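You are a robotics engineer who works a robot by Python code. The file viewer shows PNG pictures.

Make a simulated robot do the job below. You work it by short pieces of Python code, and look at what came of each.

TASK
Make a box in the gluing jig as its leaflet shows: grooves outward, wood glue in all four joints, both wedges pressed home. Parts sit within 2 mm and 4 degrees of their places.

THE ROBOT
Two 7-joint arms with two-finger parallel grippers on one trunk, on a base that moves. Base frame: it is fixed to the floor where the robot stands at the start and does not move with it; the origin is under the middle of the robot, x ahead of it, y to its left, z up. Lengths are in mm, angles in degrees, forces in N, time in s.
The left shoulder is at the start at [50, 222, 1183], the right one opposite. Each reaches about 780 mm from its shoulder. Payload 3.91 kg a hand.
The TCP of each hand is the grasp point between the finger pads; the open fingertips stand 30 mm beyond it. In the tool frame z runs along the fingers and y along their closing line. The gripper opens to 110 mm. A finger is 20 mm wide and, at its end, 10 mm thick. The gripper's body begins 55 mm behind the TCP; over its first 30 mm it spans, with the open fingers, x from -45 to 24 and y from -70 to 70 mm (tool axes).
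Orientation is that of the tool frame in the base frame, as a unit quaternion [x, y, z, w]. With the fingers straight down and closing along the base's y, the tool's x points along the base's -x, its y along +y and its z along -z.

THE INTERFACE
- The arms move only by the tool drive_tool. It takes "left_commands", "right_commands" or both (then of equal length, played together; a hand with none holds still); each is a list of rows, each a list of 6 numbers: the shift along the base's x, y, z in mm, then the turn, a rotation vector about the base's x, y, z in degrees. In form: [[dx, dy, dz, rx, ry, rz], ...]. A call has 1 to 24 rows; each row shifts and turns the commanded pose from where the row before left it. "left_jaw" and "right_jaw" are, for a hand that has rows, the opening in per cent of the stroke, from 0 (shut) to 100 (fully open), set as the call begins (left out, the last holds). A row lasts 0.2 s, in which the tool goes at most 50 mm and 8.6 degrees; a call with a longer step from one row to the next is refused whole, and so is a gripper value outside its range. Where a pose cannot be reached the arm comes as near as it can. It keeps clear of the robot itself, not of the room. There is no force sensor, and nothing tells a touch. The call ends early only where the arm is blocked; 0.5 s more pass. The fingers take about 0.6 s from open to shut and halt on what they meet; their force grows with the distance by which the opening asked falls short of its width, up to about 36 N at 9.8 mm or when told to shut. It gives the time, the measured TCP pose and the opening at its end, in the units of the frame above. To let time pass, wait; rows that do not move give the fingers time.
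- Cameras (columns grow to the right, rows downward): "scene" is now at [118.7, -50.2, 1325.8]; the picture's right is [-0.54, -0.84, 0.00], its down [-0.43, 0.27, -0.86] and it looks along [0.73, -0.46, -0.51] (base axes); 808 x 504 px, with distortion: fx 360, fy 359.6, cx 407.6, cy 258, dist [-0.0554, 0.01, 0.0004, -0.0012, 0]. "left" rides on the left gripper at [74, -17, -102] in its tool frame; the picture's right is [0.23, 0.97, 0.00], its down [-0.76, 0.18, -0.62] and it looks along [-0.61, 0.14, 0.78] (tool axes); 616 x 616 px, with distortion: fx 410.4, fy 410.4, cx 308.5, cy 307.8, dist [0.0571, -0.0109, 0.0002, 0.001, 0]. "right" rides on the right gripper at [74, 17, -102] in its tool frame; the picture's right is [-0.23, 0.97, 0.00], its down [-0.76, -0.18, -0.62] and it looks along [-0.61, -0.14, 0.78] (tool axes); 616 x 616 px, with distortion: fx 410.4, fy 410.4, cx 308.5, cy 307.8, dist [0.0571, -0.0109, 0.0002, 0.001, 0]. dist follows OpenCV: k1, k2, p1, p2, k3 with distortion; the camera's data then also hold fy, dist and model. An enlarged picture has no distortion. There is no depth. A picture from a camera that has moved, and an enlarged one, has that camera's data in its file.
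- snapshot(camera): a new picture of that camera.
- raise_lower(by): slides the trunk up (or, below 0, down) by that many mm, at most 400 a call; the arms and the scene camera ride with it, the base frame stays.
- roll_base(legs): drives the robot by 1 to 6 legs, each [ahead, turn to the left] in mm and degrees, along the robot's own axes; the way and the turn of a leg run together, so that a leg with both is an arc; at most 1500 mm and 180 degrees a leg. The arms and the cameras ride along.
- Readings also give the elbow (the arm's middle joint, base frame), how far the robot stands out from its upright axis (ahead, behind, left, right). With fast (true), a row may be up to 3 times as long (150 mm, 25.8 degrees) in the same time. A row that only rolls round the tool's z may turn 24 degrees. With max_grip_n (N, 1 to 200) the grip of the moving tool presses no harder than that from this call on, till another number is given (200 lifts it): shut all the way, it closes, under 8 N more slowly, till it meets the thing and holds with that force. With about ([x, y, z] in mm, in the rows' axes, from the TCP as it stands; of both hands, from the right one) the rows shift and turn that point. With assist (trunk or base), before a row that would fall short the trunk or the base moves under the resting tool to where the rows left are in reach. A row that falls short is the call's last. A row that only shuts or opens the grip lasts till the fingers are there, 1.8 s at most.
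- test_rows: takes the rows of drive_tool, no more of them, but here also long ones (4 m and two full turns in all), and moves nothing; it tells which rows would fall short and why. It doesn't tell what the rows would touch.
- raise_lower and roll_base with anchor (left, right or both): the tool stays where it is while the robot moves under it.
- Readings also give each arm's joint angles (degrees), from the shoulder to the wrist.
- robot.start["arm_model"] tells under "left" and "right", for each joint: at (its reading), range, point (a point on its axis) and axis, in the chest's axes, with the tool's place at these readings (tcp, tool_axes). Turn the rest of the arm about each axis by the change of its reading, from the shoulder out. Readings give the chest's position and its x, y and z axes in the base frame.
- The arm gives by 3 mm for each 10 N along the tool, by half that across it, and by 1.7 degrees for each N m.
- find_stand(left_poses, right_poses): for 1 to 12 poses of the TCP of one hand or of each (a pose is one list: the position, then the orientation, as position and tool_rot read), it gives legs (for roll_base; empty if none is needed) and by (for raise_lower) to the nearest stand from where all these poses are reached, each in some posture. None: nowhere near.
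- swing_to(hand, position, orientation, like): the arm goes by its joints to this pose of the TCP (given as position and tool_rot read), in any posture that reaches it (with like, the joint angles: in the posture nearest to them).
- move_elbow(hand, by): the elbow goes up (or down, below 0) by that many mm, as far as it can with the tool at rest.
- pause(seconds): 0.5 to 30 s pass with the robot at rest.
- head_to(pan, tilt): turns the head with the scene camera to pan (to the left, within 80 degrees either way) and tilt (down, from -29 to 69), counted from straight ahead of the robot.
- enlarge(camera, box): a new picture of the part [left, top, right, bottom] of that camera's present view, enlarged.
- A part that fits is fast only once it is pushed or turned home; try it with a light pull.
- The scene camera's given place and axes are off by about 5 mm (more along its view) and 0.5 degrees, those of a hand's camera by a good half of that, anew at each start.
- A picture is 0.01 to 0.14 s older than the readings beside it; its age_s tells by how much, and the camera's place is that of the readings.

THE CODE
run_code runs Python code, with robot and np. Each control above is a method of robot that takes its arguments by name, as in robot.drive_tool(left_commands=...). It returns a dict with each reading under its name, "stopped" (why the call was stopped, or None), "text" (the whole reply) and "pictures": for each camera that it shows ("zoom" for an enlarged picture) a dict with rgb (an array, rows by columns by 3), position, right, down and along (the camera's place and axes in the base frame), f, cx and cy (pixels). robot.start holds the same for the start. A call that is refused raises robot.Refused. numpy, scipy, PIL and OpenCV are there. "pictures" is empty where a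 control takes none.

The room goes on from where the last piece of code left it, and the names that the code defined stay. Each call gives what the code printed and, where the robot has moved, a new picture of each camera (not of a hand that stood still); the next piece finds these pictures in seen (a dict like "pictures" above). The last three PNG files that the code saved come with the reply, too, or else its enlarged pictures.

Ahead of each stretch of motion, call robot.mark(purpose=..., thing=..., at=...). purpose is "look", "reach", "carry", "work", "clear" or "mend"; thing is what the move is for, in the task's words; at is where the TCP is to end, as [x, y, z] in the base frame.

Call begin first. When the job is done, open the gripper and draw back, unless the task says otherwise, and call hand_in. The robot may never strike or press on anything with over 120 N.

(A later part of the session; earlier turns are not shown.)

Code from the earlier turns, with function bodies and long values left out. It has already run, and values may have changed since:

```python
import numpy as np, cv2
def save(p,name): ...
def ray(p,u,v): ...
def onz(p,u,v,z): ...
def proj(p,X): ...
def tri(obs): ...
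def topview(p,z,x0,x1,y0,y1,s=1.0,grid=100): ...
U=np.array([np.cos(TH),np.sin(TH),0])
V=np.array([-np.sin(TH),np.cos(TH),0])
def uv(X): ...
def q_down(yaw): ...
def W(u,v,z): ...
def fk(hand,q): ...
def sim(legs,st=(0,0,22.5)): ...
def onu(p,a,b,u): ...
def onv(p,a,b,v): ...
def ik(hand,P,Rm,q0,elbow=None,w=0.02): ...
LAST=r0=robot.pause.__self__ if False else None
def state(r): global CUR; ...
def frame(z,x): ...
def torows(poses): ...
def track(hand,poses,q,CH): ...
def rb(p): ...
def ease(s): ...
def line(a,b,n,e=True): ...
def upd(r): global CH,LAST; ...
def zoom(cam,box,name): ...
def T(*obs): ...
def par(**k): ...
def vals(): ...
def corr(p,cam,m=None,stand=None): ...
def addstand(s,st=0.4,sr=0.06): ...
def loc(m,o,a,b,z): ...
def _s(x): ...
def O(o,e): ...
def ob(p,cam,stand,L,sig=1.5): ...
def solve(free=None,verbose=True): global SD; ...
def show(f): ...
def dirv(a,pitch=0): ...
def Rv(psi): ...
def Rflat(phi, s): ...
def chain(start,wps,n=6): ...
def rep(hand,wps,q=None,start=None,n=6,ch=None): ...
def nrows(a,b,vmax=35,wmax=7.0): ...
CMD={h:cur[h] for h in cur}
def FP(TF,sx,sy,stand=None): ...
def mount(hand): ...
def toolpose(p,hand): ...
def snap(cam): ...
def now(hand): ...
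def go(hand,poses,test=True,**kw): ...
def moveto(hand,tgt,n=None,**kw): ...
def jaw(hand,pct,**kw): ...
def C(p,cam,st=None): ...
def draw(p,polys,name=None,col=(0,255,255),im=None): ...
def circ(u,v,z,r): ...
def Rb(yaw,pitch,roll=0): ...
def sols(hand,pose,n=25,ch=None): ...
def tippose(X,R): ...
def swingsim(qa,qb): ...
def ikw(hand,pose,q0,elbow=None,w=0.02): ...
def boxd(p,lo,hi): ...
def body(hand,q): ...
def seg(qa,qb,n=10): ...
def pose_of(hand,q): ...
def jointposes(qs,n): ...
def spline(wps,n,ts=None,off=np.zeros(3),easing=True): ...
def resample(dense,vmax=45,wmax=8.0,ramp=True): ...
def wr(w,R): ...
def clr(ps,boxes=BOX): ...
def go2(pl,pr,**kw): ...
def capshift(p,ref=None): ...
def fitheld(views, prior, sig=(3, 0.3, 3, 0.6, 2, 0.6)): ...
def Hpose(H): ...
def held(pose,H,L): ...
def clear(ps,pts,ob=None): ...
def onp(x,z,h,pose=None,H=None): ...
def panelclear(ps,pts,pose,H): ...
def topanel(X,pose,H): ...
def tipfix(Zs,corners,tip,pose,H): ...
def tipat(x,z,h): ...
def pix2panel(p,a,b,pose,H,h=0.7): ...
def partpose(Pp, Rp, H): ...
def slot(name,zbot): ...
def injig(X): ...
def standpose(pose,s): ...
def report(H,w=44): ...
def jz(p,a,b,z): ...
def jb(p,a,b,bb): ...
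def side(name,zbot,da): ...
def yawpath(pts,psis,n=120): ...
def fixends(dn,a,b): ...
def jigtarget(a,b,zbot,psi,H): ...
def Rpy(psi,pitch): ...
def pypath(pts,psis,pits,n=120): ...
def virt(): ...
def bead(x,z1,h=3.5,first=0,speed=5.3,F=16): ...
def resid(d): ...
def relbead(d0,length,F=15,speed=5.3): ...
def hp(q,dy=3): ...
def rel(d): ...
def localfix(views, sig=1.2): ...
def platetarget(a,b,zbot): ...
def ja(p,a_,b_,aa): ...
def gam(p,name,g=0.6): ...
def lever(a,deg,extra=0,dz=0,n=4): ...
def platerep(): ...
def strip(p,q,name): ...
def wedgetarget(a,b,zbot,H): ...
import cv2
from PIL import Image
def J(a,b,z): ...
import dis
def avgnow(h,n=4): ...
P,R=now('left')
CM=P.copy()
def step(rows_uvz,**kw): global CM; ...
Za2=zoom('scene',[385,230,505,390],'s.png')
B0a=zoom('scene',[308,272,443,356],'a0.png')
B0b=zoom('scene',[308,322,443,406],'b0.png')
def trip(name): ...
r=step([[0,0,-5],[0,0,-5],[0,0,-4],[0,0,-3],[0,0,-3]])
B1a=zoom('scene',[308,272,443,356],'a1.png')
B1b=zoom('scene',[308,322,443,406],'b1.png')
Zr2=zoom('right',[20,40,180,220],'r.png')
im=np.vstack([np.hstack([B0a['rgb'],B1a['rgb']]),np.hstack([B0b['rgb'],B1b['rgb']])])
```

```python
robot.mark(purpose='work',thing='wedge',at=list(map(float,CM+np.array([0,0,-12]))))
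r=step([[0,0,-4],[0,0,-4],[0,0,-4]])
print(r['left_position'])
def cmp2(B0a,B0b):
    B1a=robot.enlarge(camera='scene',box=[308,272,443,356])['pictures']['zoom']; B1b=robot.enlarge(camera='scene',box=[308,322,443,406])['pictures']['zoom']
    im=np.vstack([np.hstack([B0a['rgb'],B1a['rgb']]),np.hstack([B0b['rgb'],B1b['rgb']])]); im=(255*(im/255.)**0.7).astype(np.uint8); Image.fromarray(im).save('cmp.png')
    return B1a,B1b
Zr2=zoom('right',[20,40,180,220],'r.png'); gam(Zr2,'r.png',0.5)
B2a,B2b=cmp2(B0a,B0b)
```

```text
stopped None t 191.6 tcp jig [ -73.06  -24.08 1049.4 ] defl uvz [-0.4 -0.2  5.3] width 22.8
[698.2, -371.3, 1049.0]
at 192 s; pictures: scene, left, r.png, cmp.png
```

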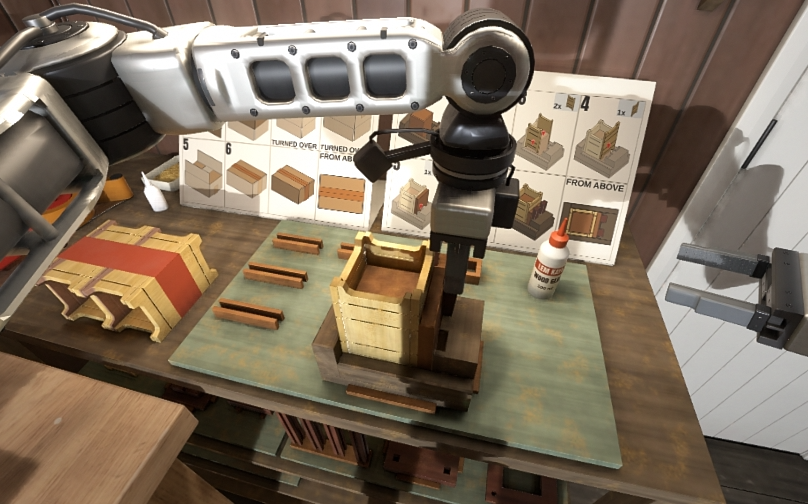

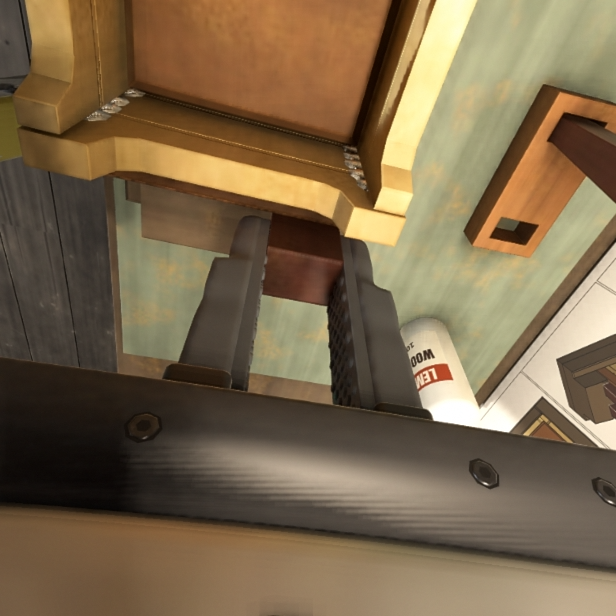

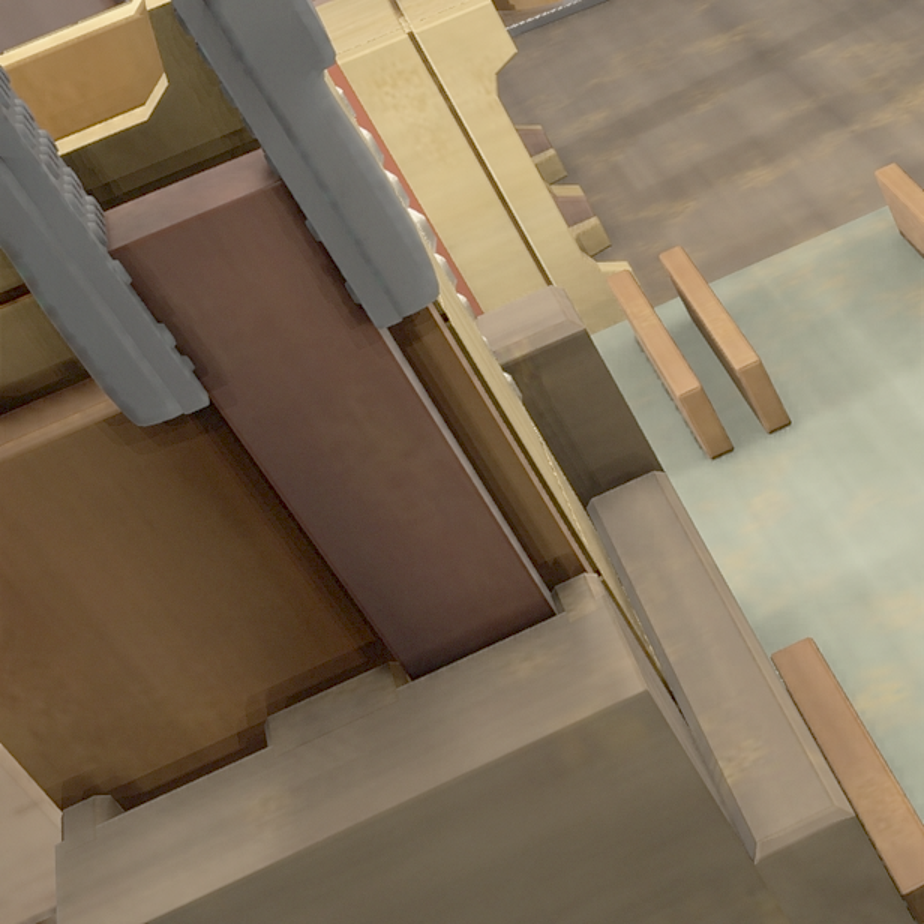

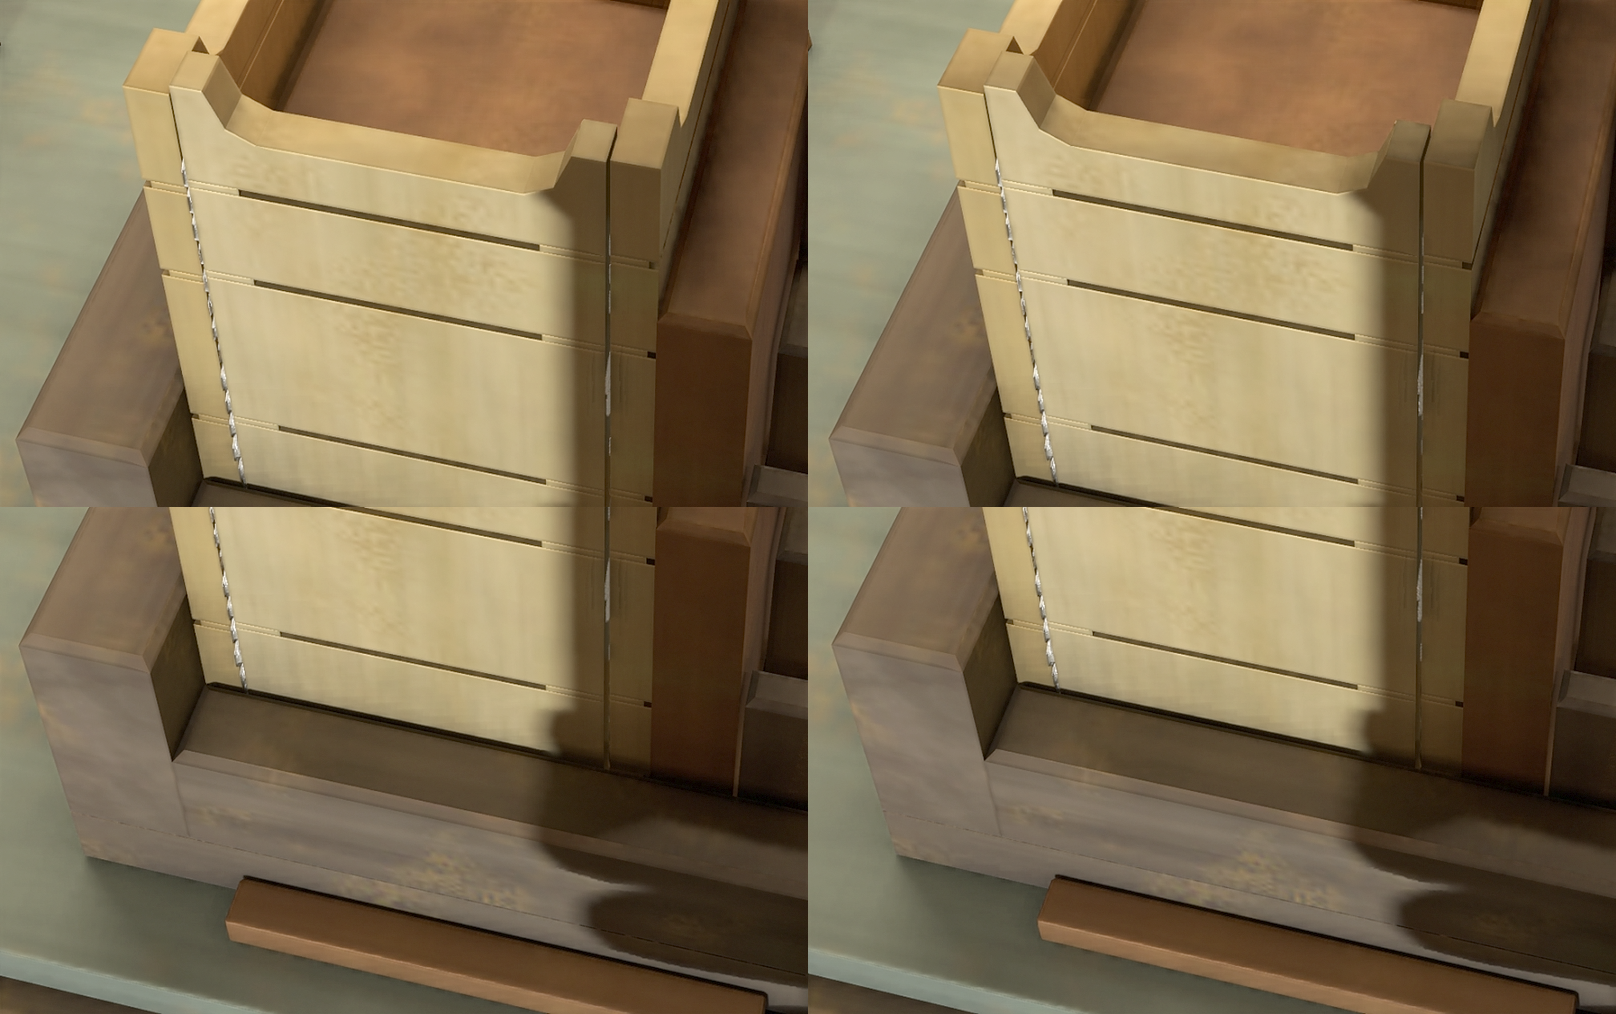

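```python
robot.mark(purpose='work',thing='wedge',at=list(map(float,CM+np.array([0,0,-10]))))
r=step([[0,0,-3.5],[0,0,-3.5],[0,0,-3],[0,0,0],[0,0,0]])
print(r['left_position'])
Zr2=zoom('right',[20,40,180,220],'r.png'); gam(Zr2,'r.png',0.5)
B3a,B3b=cmp2(B0a,B0b)
```

```text
stopped None t 192.7 tcp jig [ -72.56  -24.71 1045.16] defl uvz [ 0.2 -0.8 11. ] width 22.8
[698.5, -372.7, 1045.4]
at 193 s; pictures: scene, left, r.png, cmp.png
```

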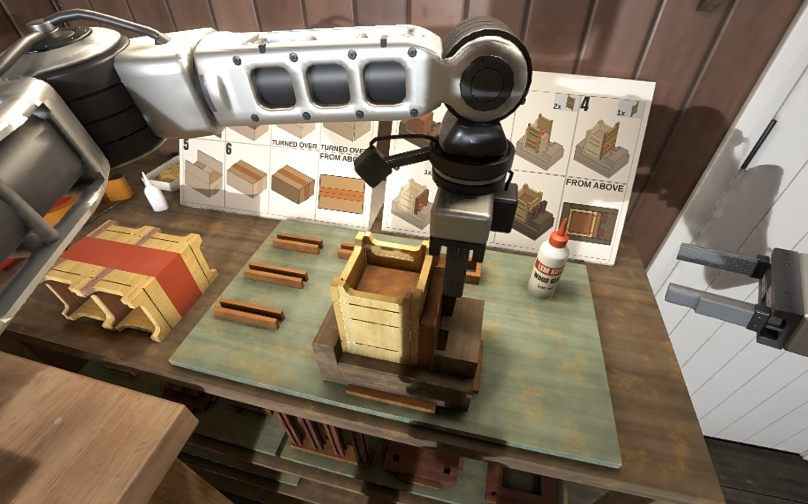

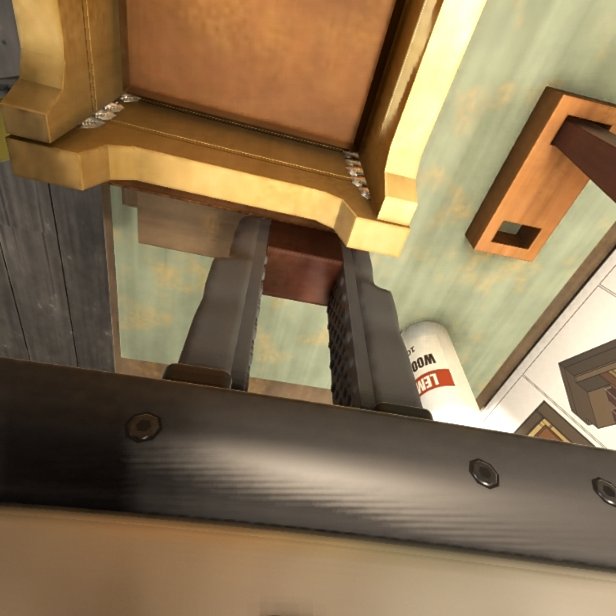

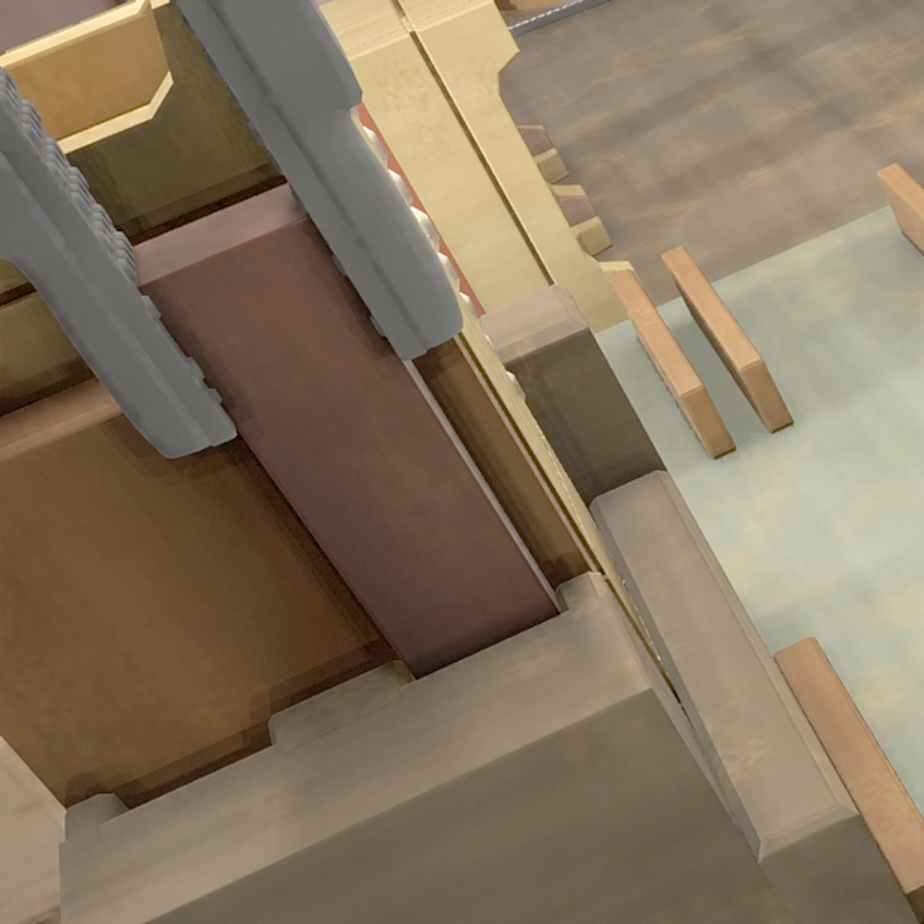

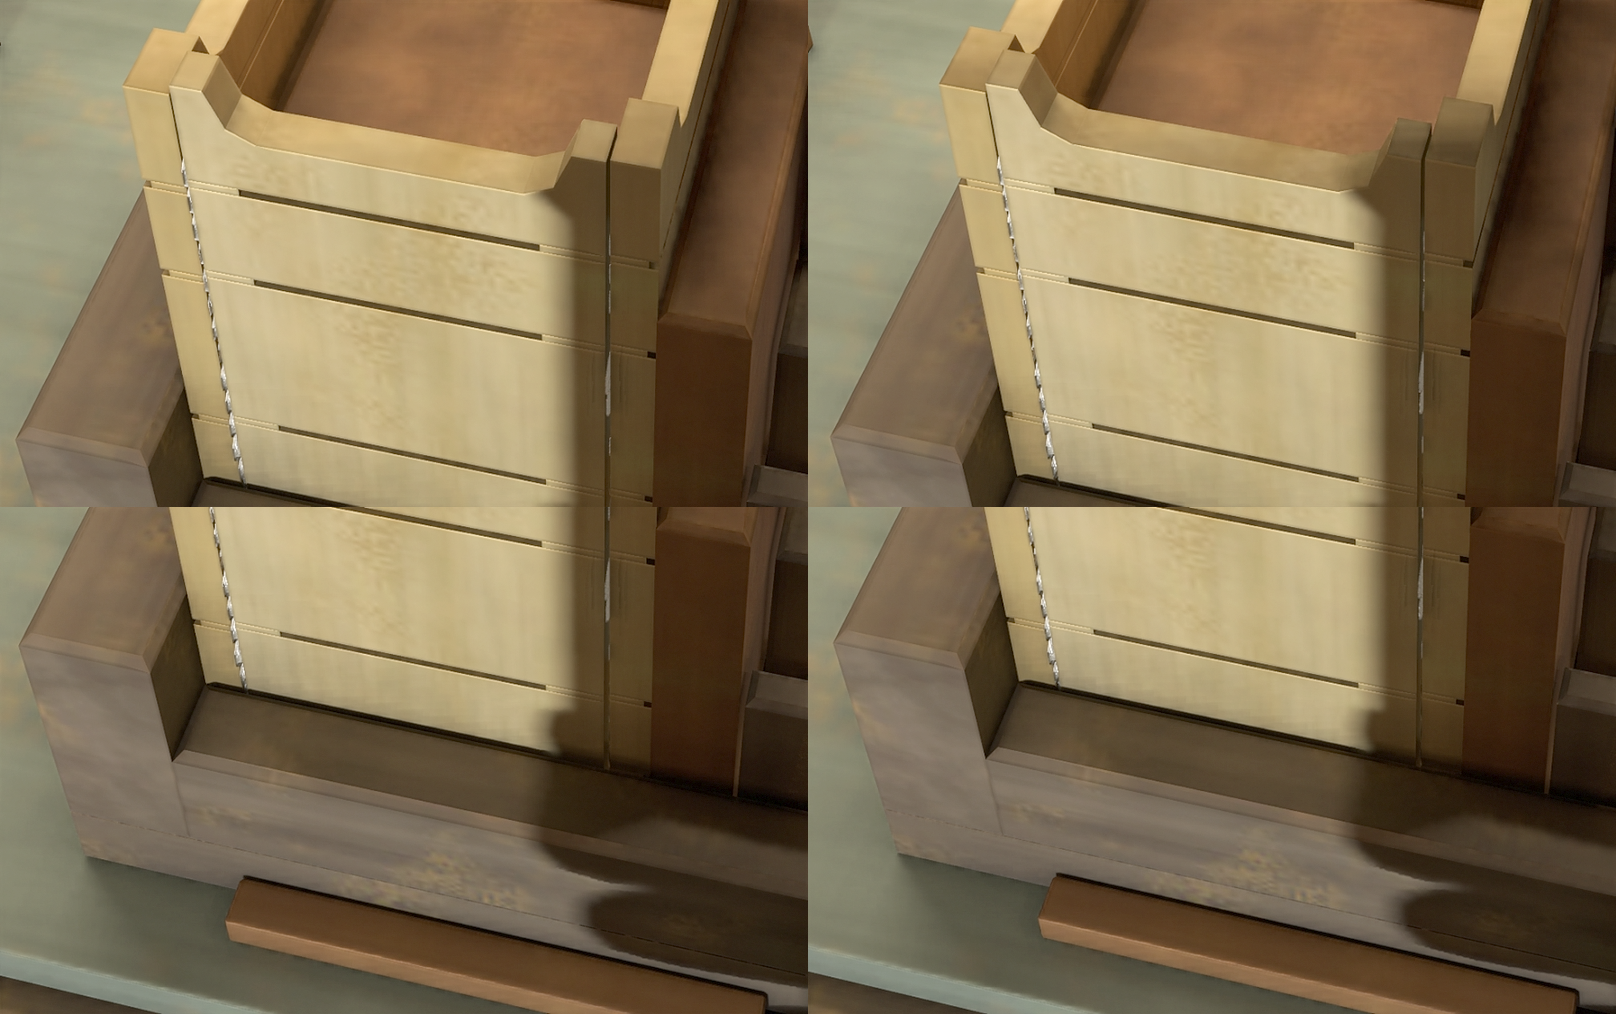

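```python
def crop(p,x0,y0,x1,y1,s=4,g=0.55):
    a=p['rgb'][y0:y1,x0:x1]; a=(255*(a/255.)**g).astype(np.uint8)
    return cv2.resize(a,None,fx=s,fy=s,interpolation=cv2.INTER_CUBIC)
im=np.hstack([crop(B0a,570,90,770,507,3),crop(B3a,574,90,774,507,3)]); Image.fromarray(im).save('c1.png')
im=np.hstack([crop(B0a,110,20,290,507,3),crop(B3a,118,20,298,507,3)]); Image.fromarray(im).save('c2.png')
im=np.hstack([crop(B0b,570,130,808,330,3),crop(B3b,570,130,808,330,3)]); Image.fromarray(im).save('c3.png')
```

```text
at 193 s; pictures: c1.png, c2.png, c3.png
```

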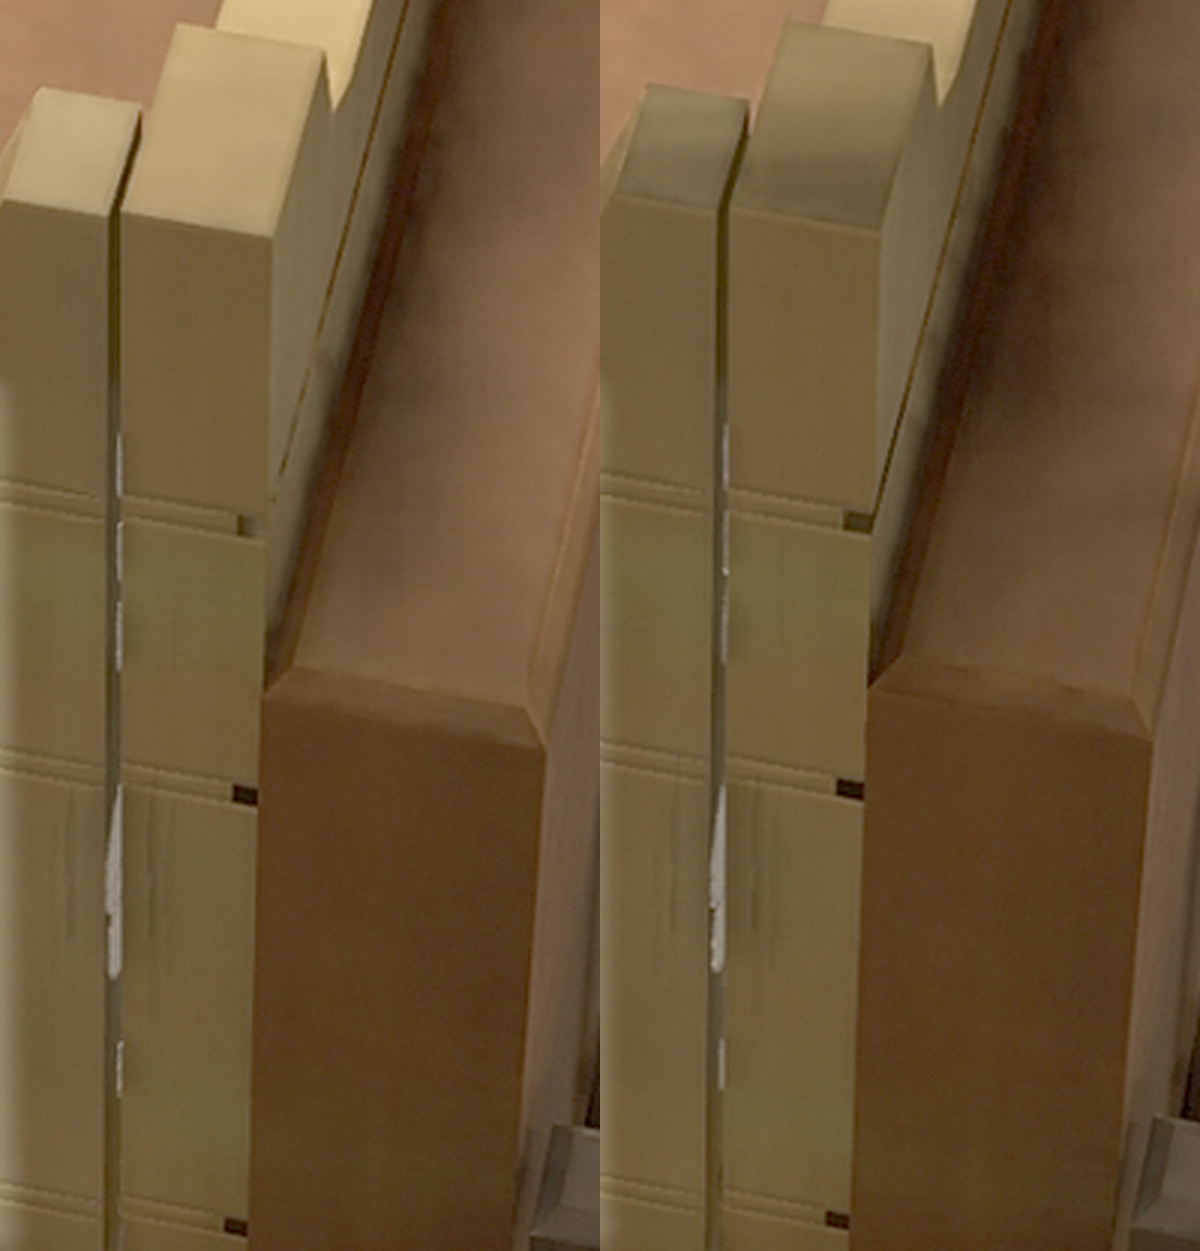

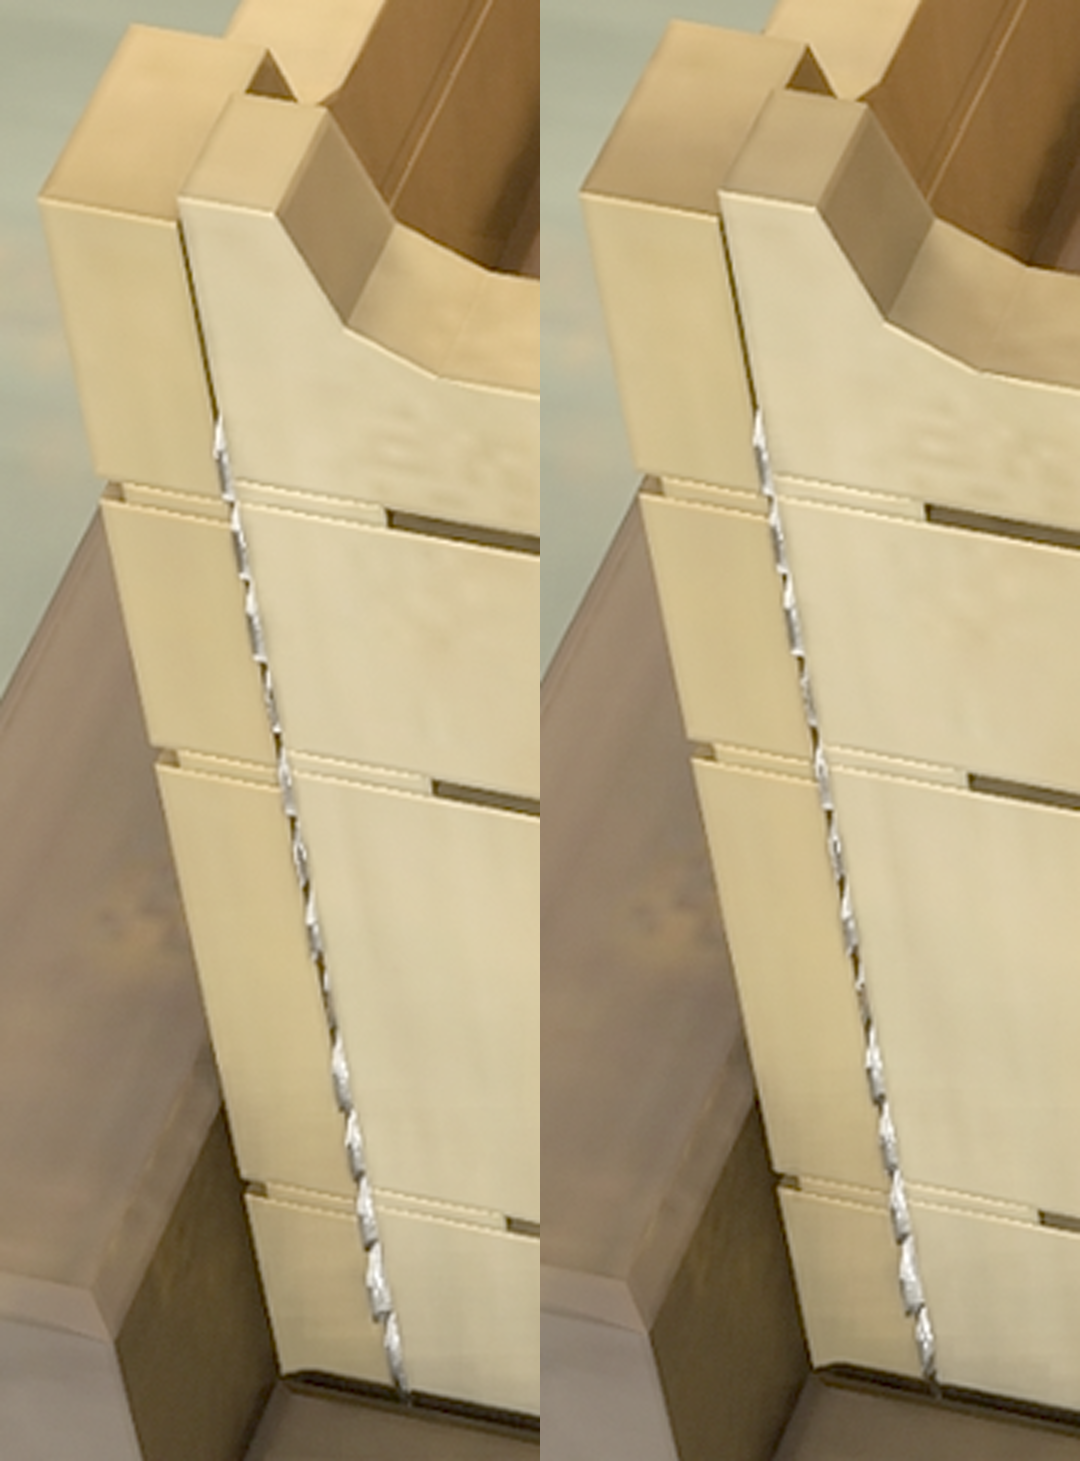

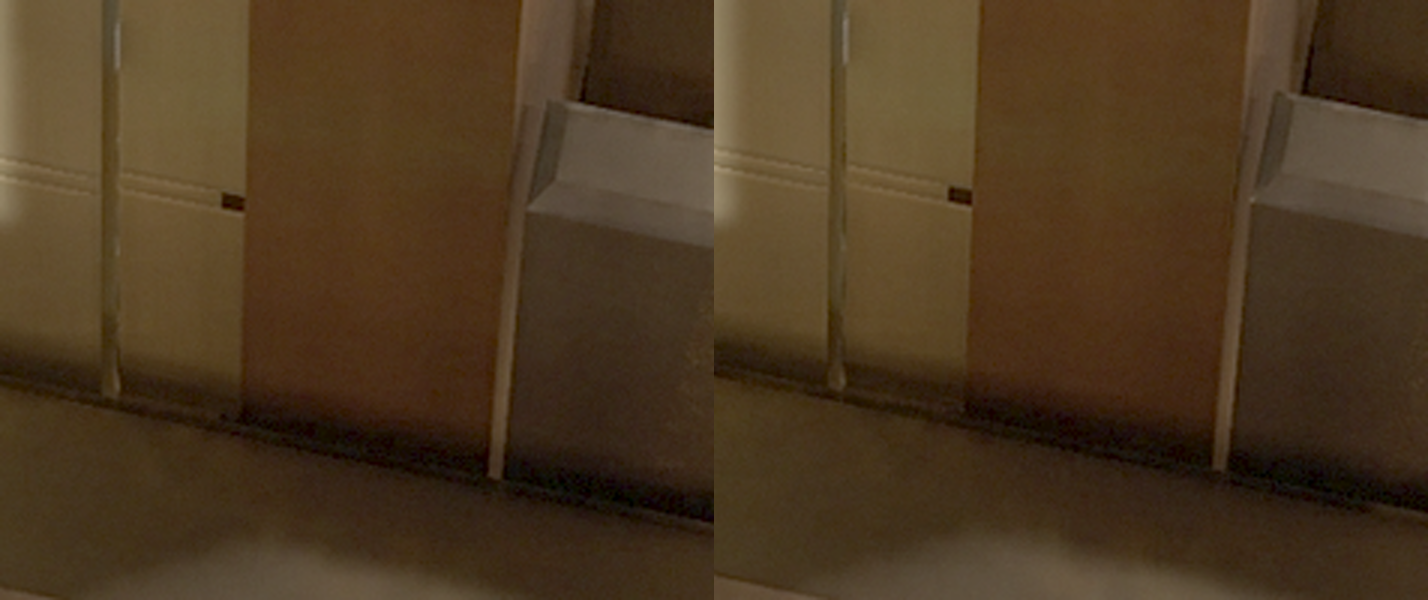

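```python
Zl1=zoom('left',[330,160,440,270],'l1.png'); gam(Zl1,'l1.png',0.7)
Zl2=zoom('left',[0,80,130,210],'l2.png'); gam(Zl2,'l2.png',0.7)
Zr3=zoom('right',[70,40,180,150],'r.png'); gam(Zr3,'r.png',0.6)
```

```text
at 193 s; pictures: l1.png, l2.png, r.png
```

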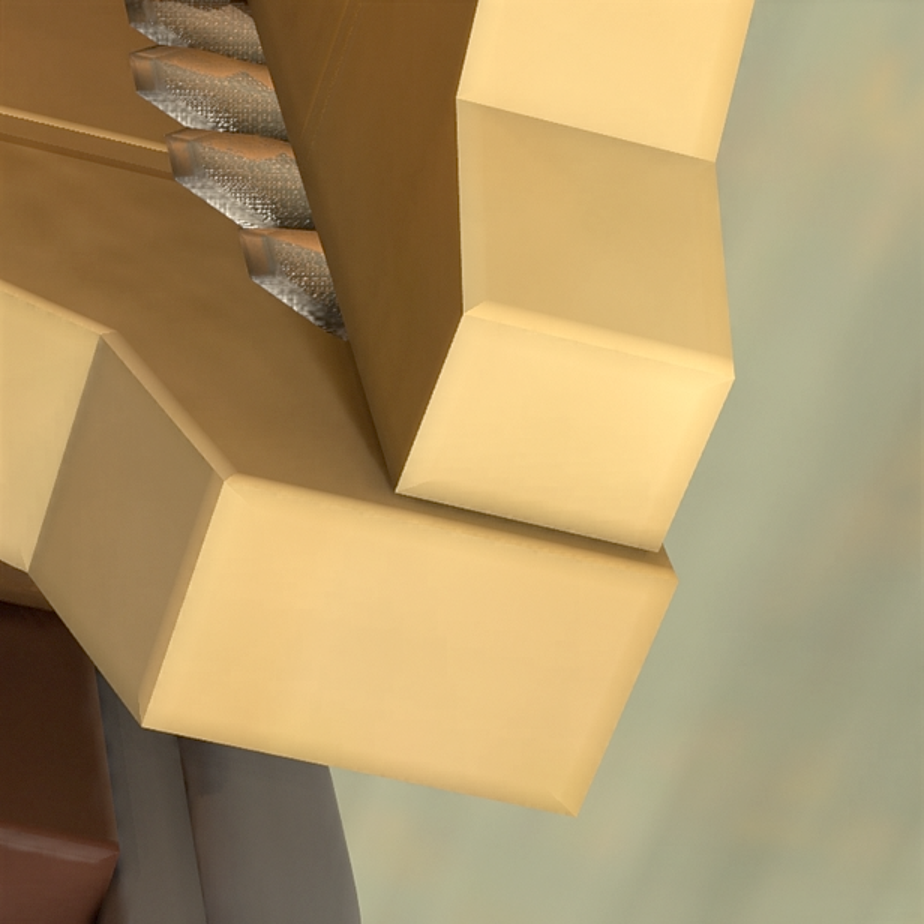

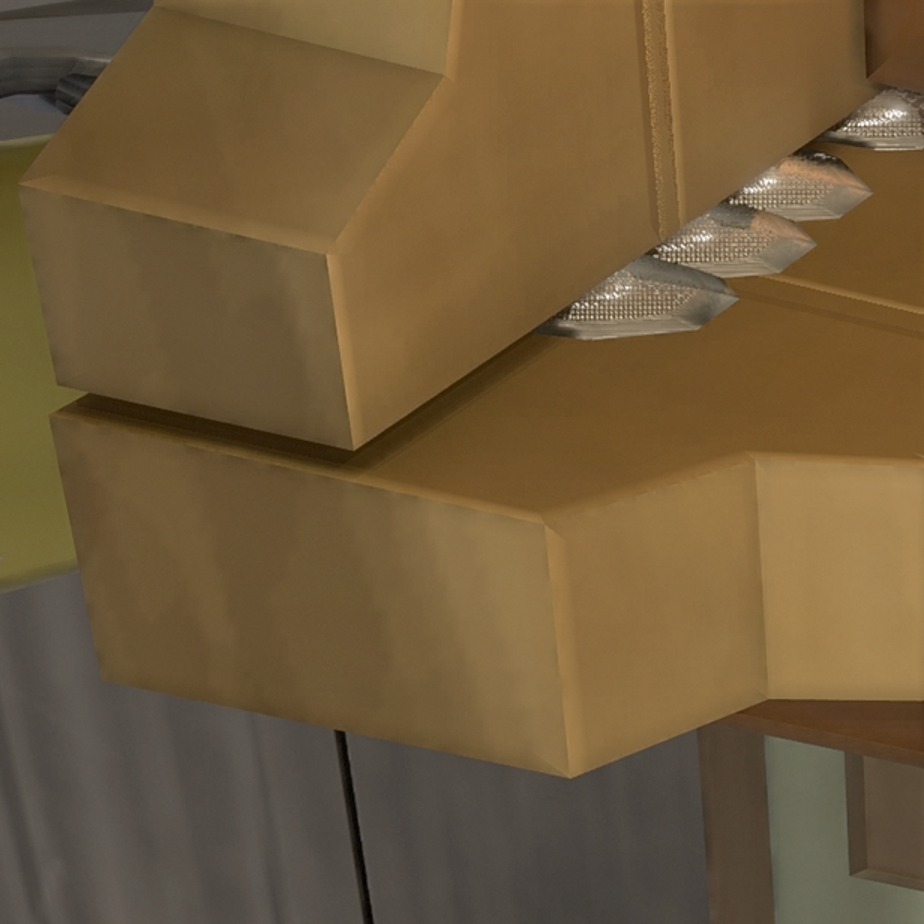

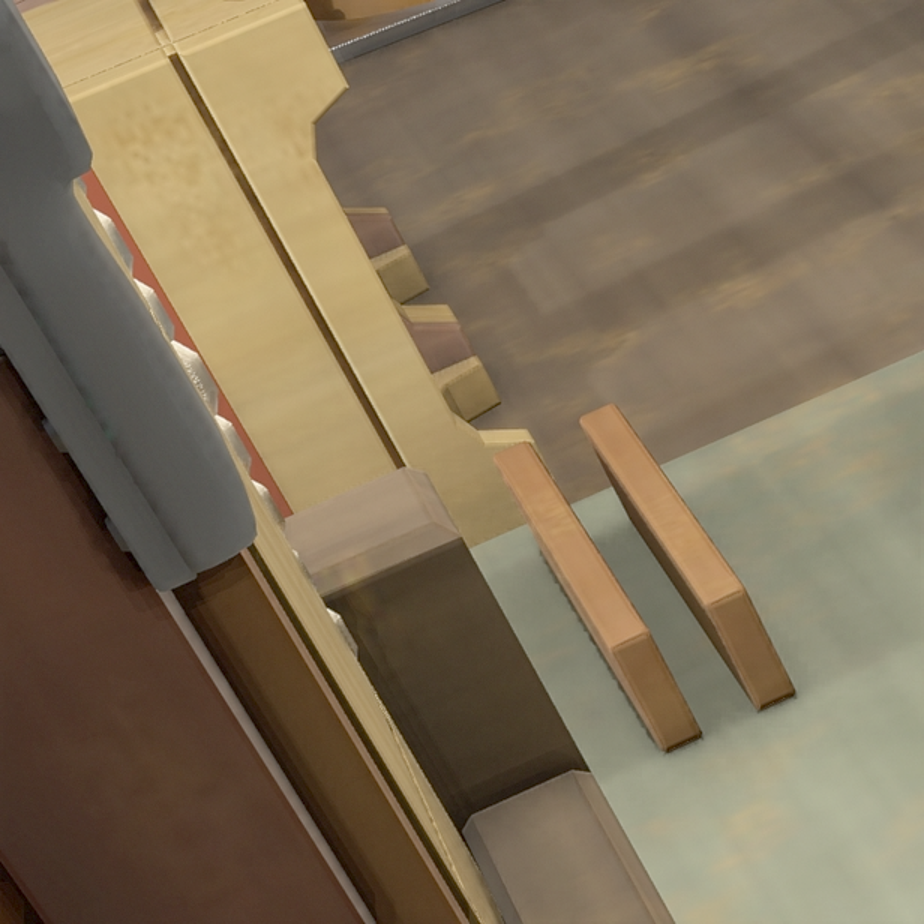

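```python
robot.mark(purpose='work',thing='wedge',at=list(map(float,now('left')[0])))
r=robot.pause(seconds=4); upd(r)
P,R=now('left'); print(r['left_position'], injig(P), P-CM)
Zl1b=zoom('left',[330,160,440,270],'l1.png'); gam(Zl1b,'l1.png',0.7)
Zr2b=zoom('right',[20,40,180,220],'r.png'); gam(Zr2b,'r.png',0.5)
```

```text
[698.4, -371.7, 1042.7] [ -72.5   -24.71 1040.54] [-0.09 -0.8   6.42]
at 197 s; pictures: scene, left, l1.png, r.png
```

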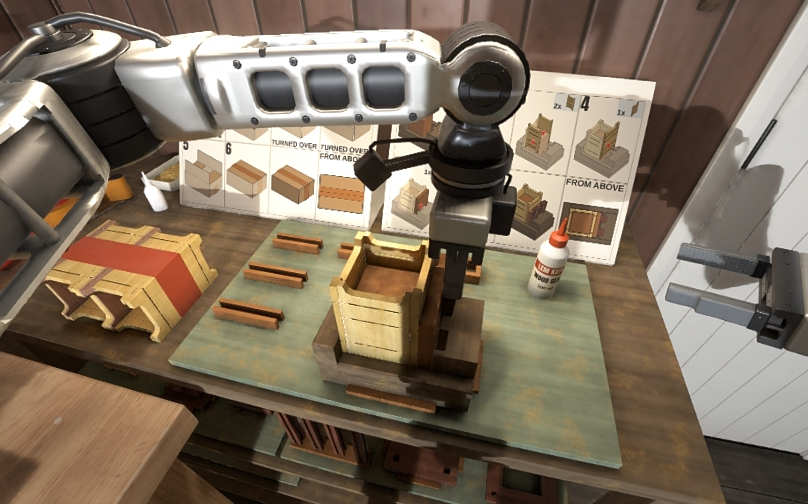

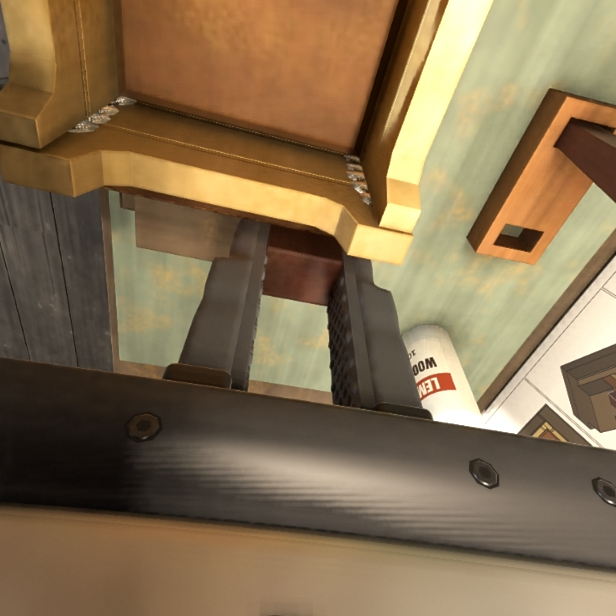

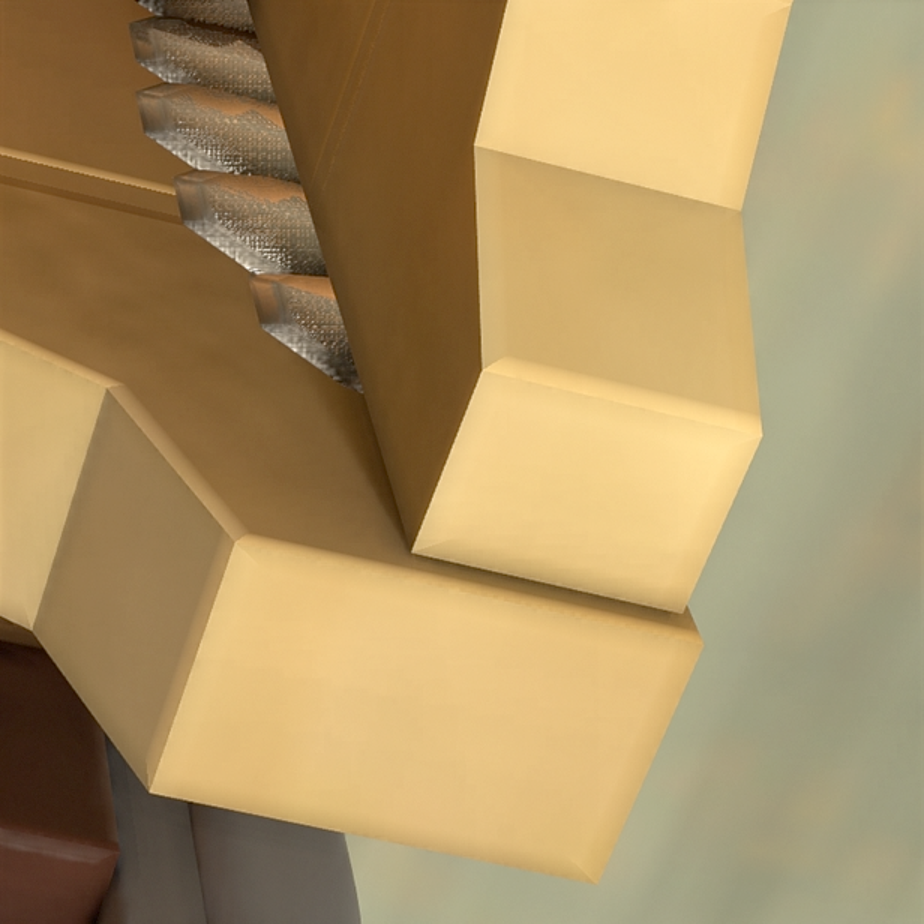

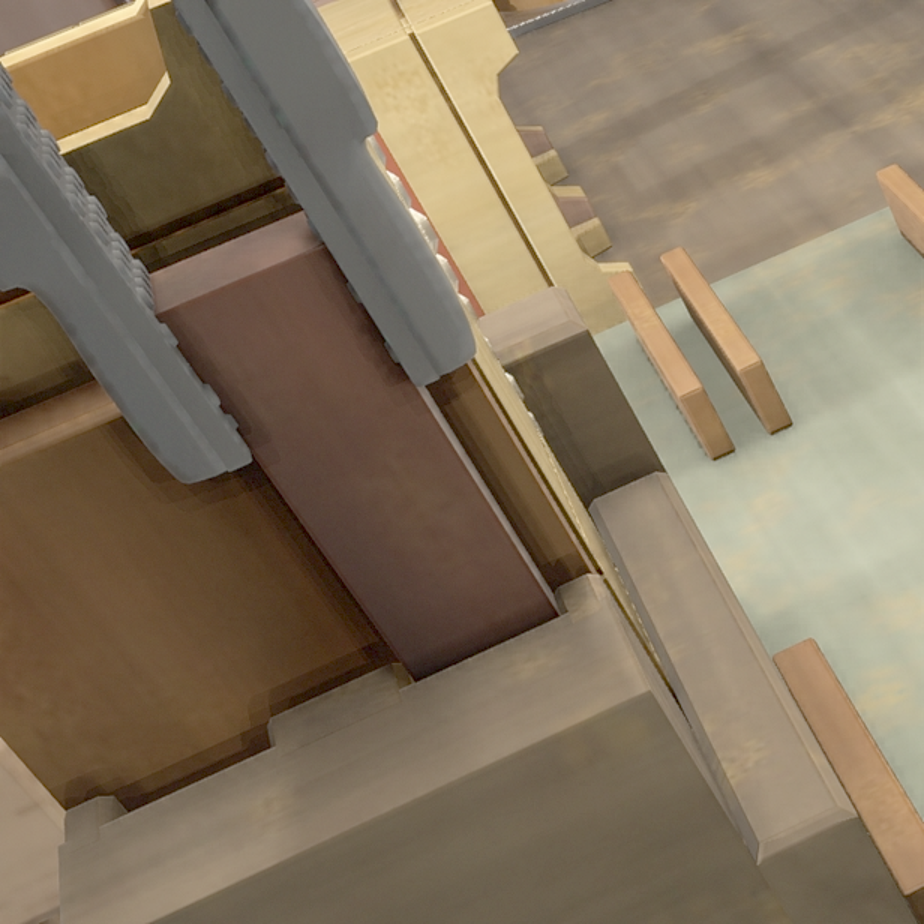

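```python
B4a,B4b=cmp2(B0a,B0b)
im=np.hstack([crop(B0a,570,90,770,507,3),crop(B4a,574,90,774,507,3)]); Image.fromarray(im).save('c1.png')
im=np.hstack([crop(B0a,110,20,290,507,3),crop(B4a,118,20,298,507,3)]); Image.fromarray(im).save('c2.png')
Zs=zoom('scene',[345,228,455,297],'c3.png'); gam(Zs,'c3.png',0.6)
```

```text
at 197 s; pictures: c1.png, c2.png, c3.png
```

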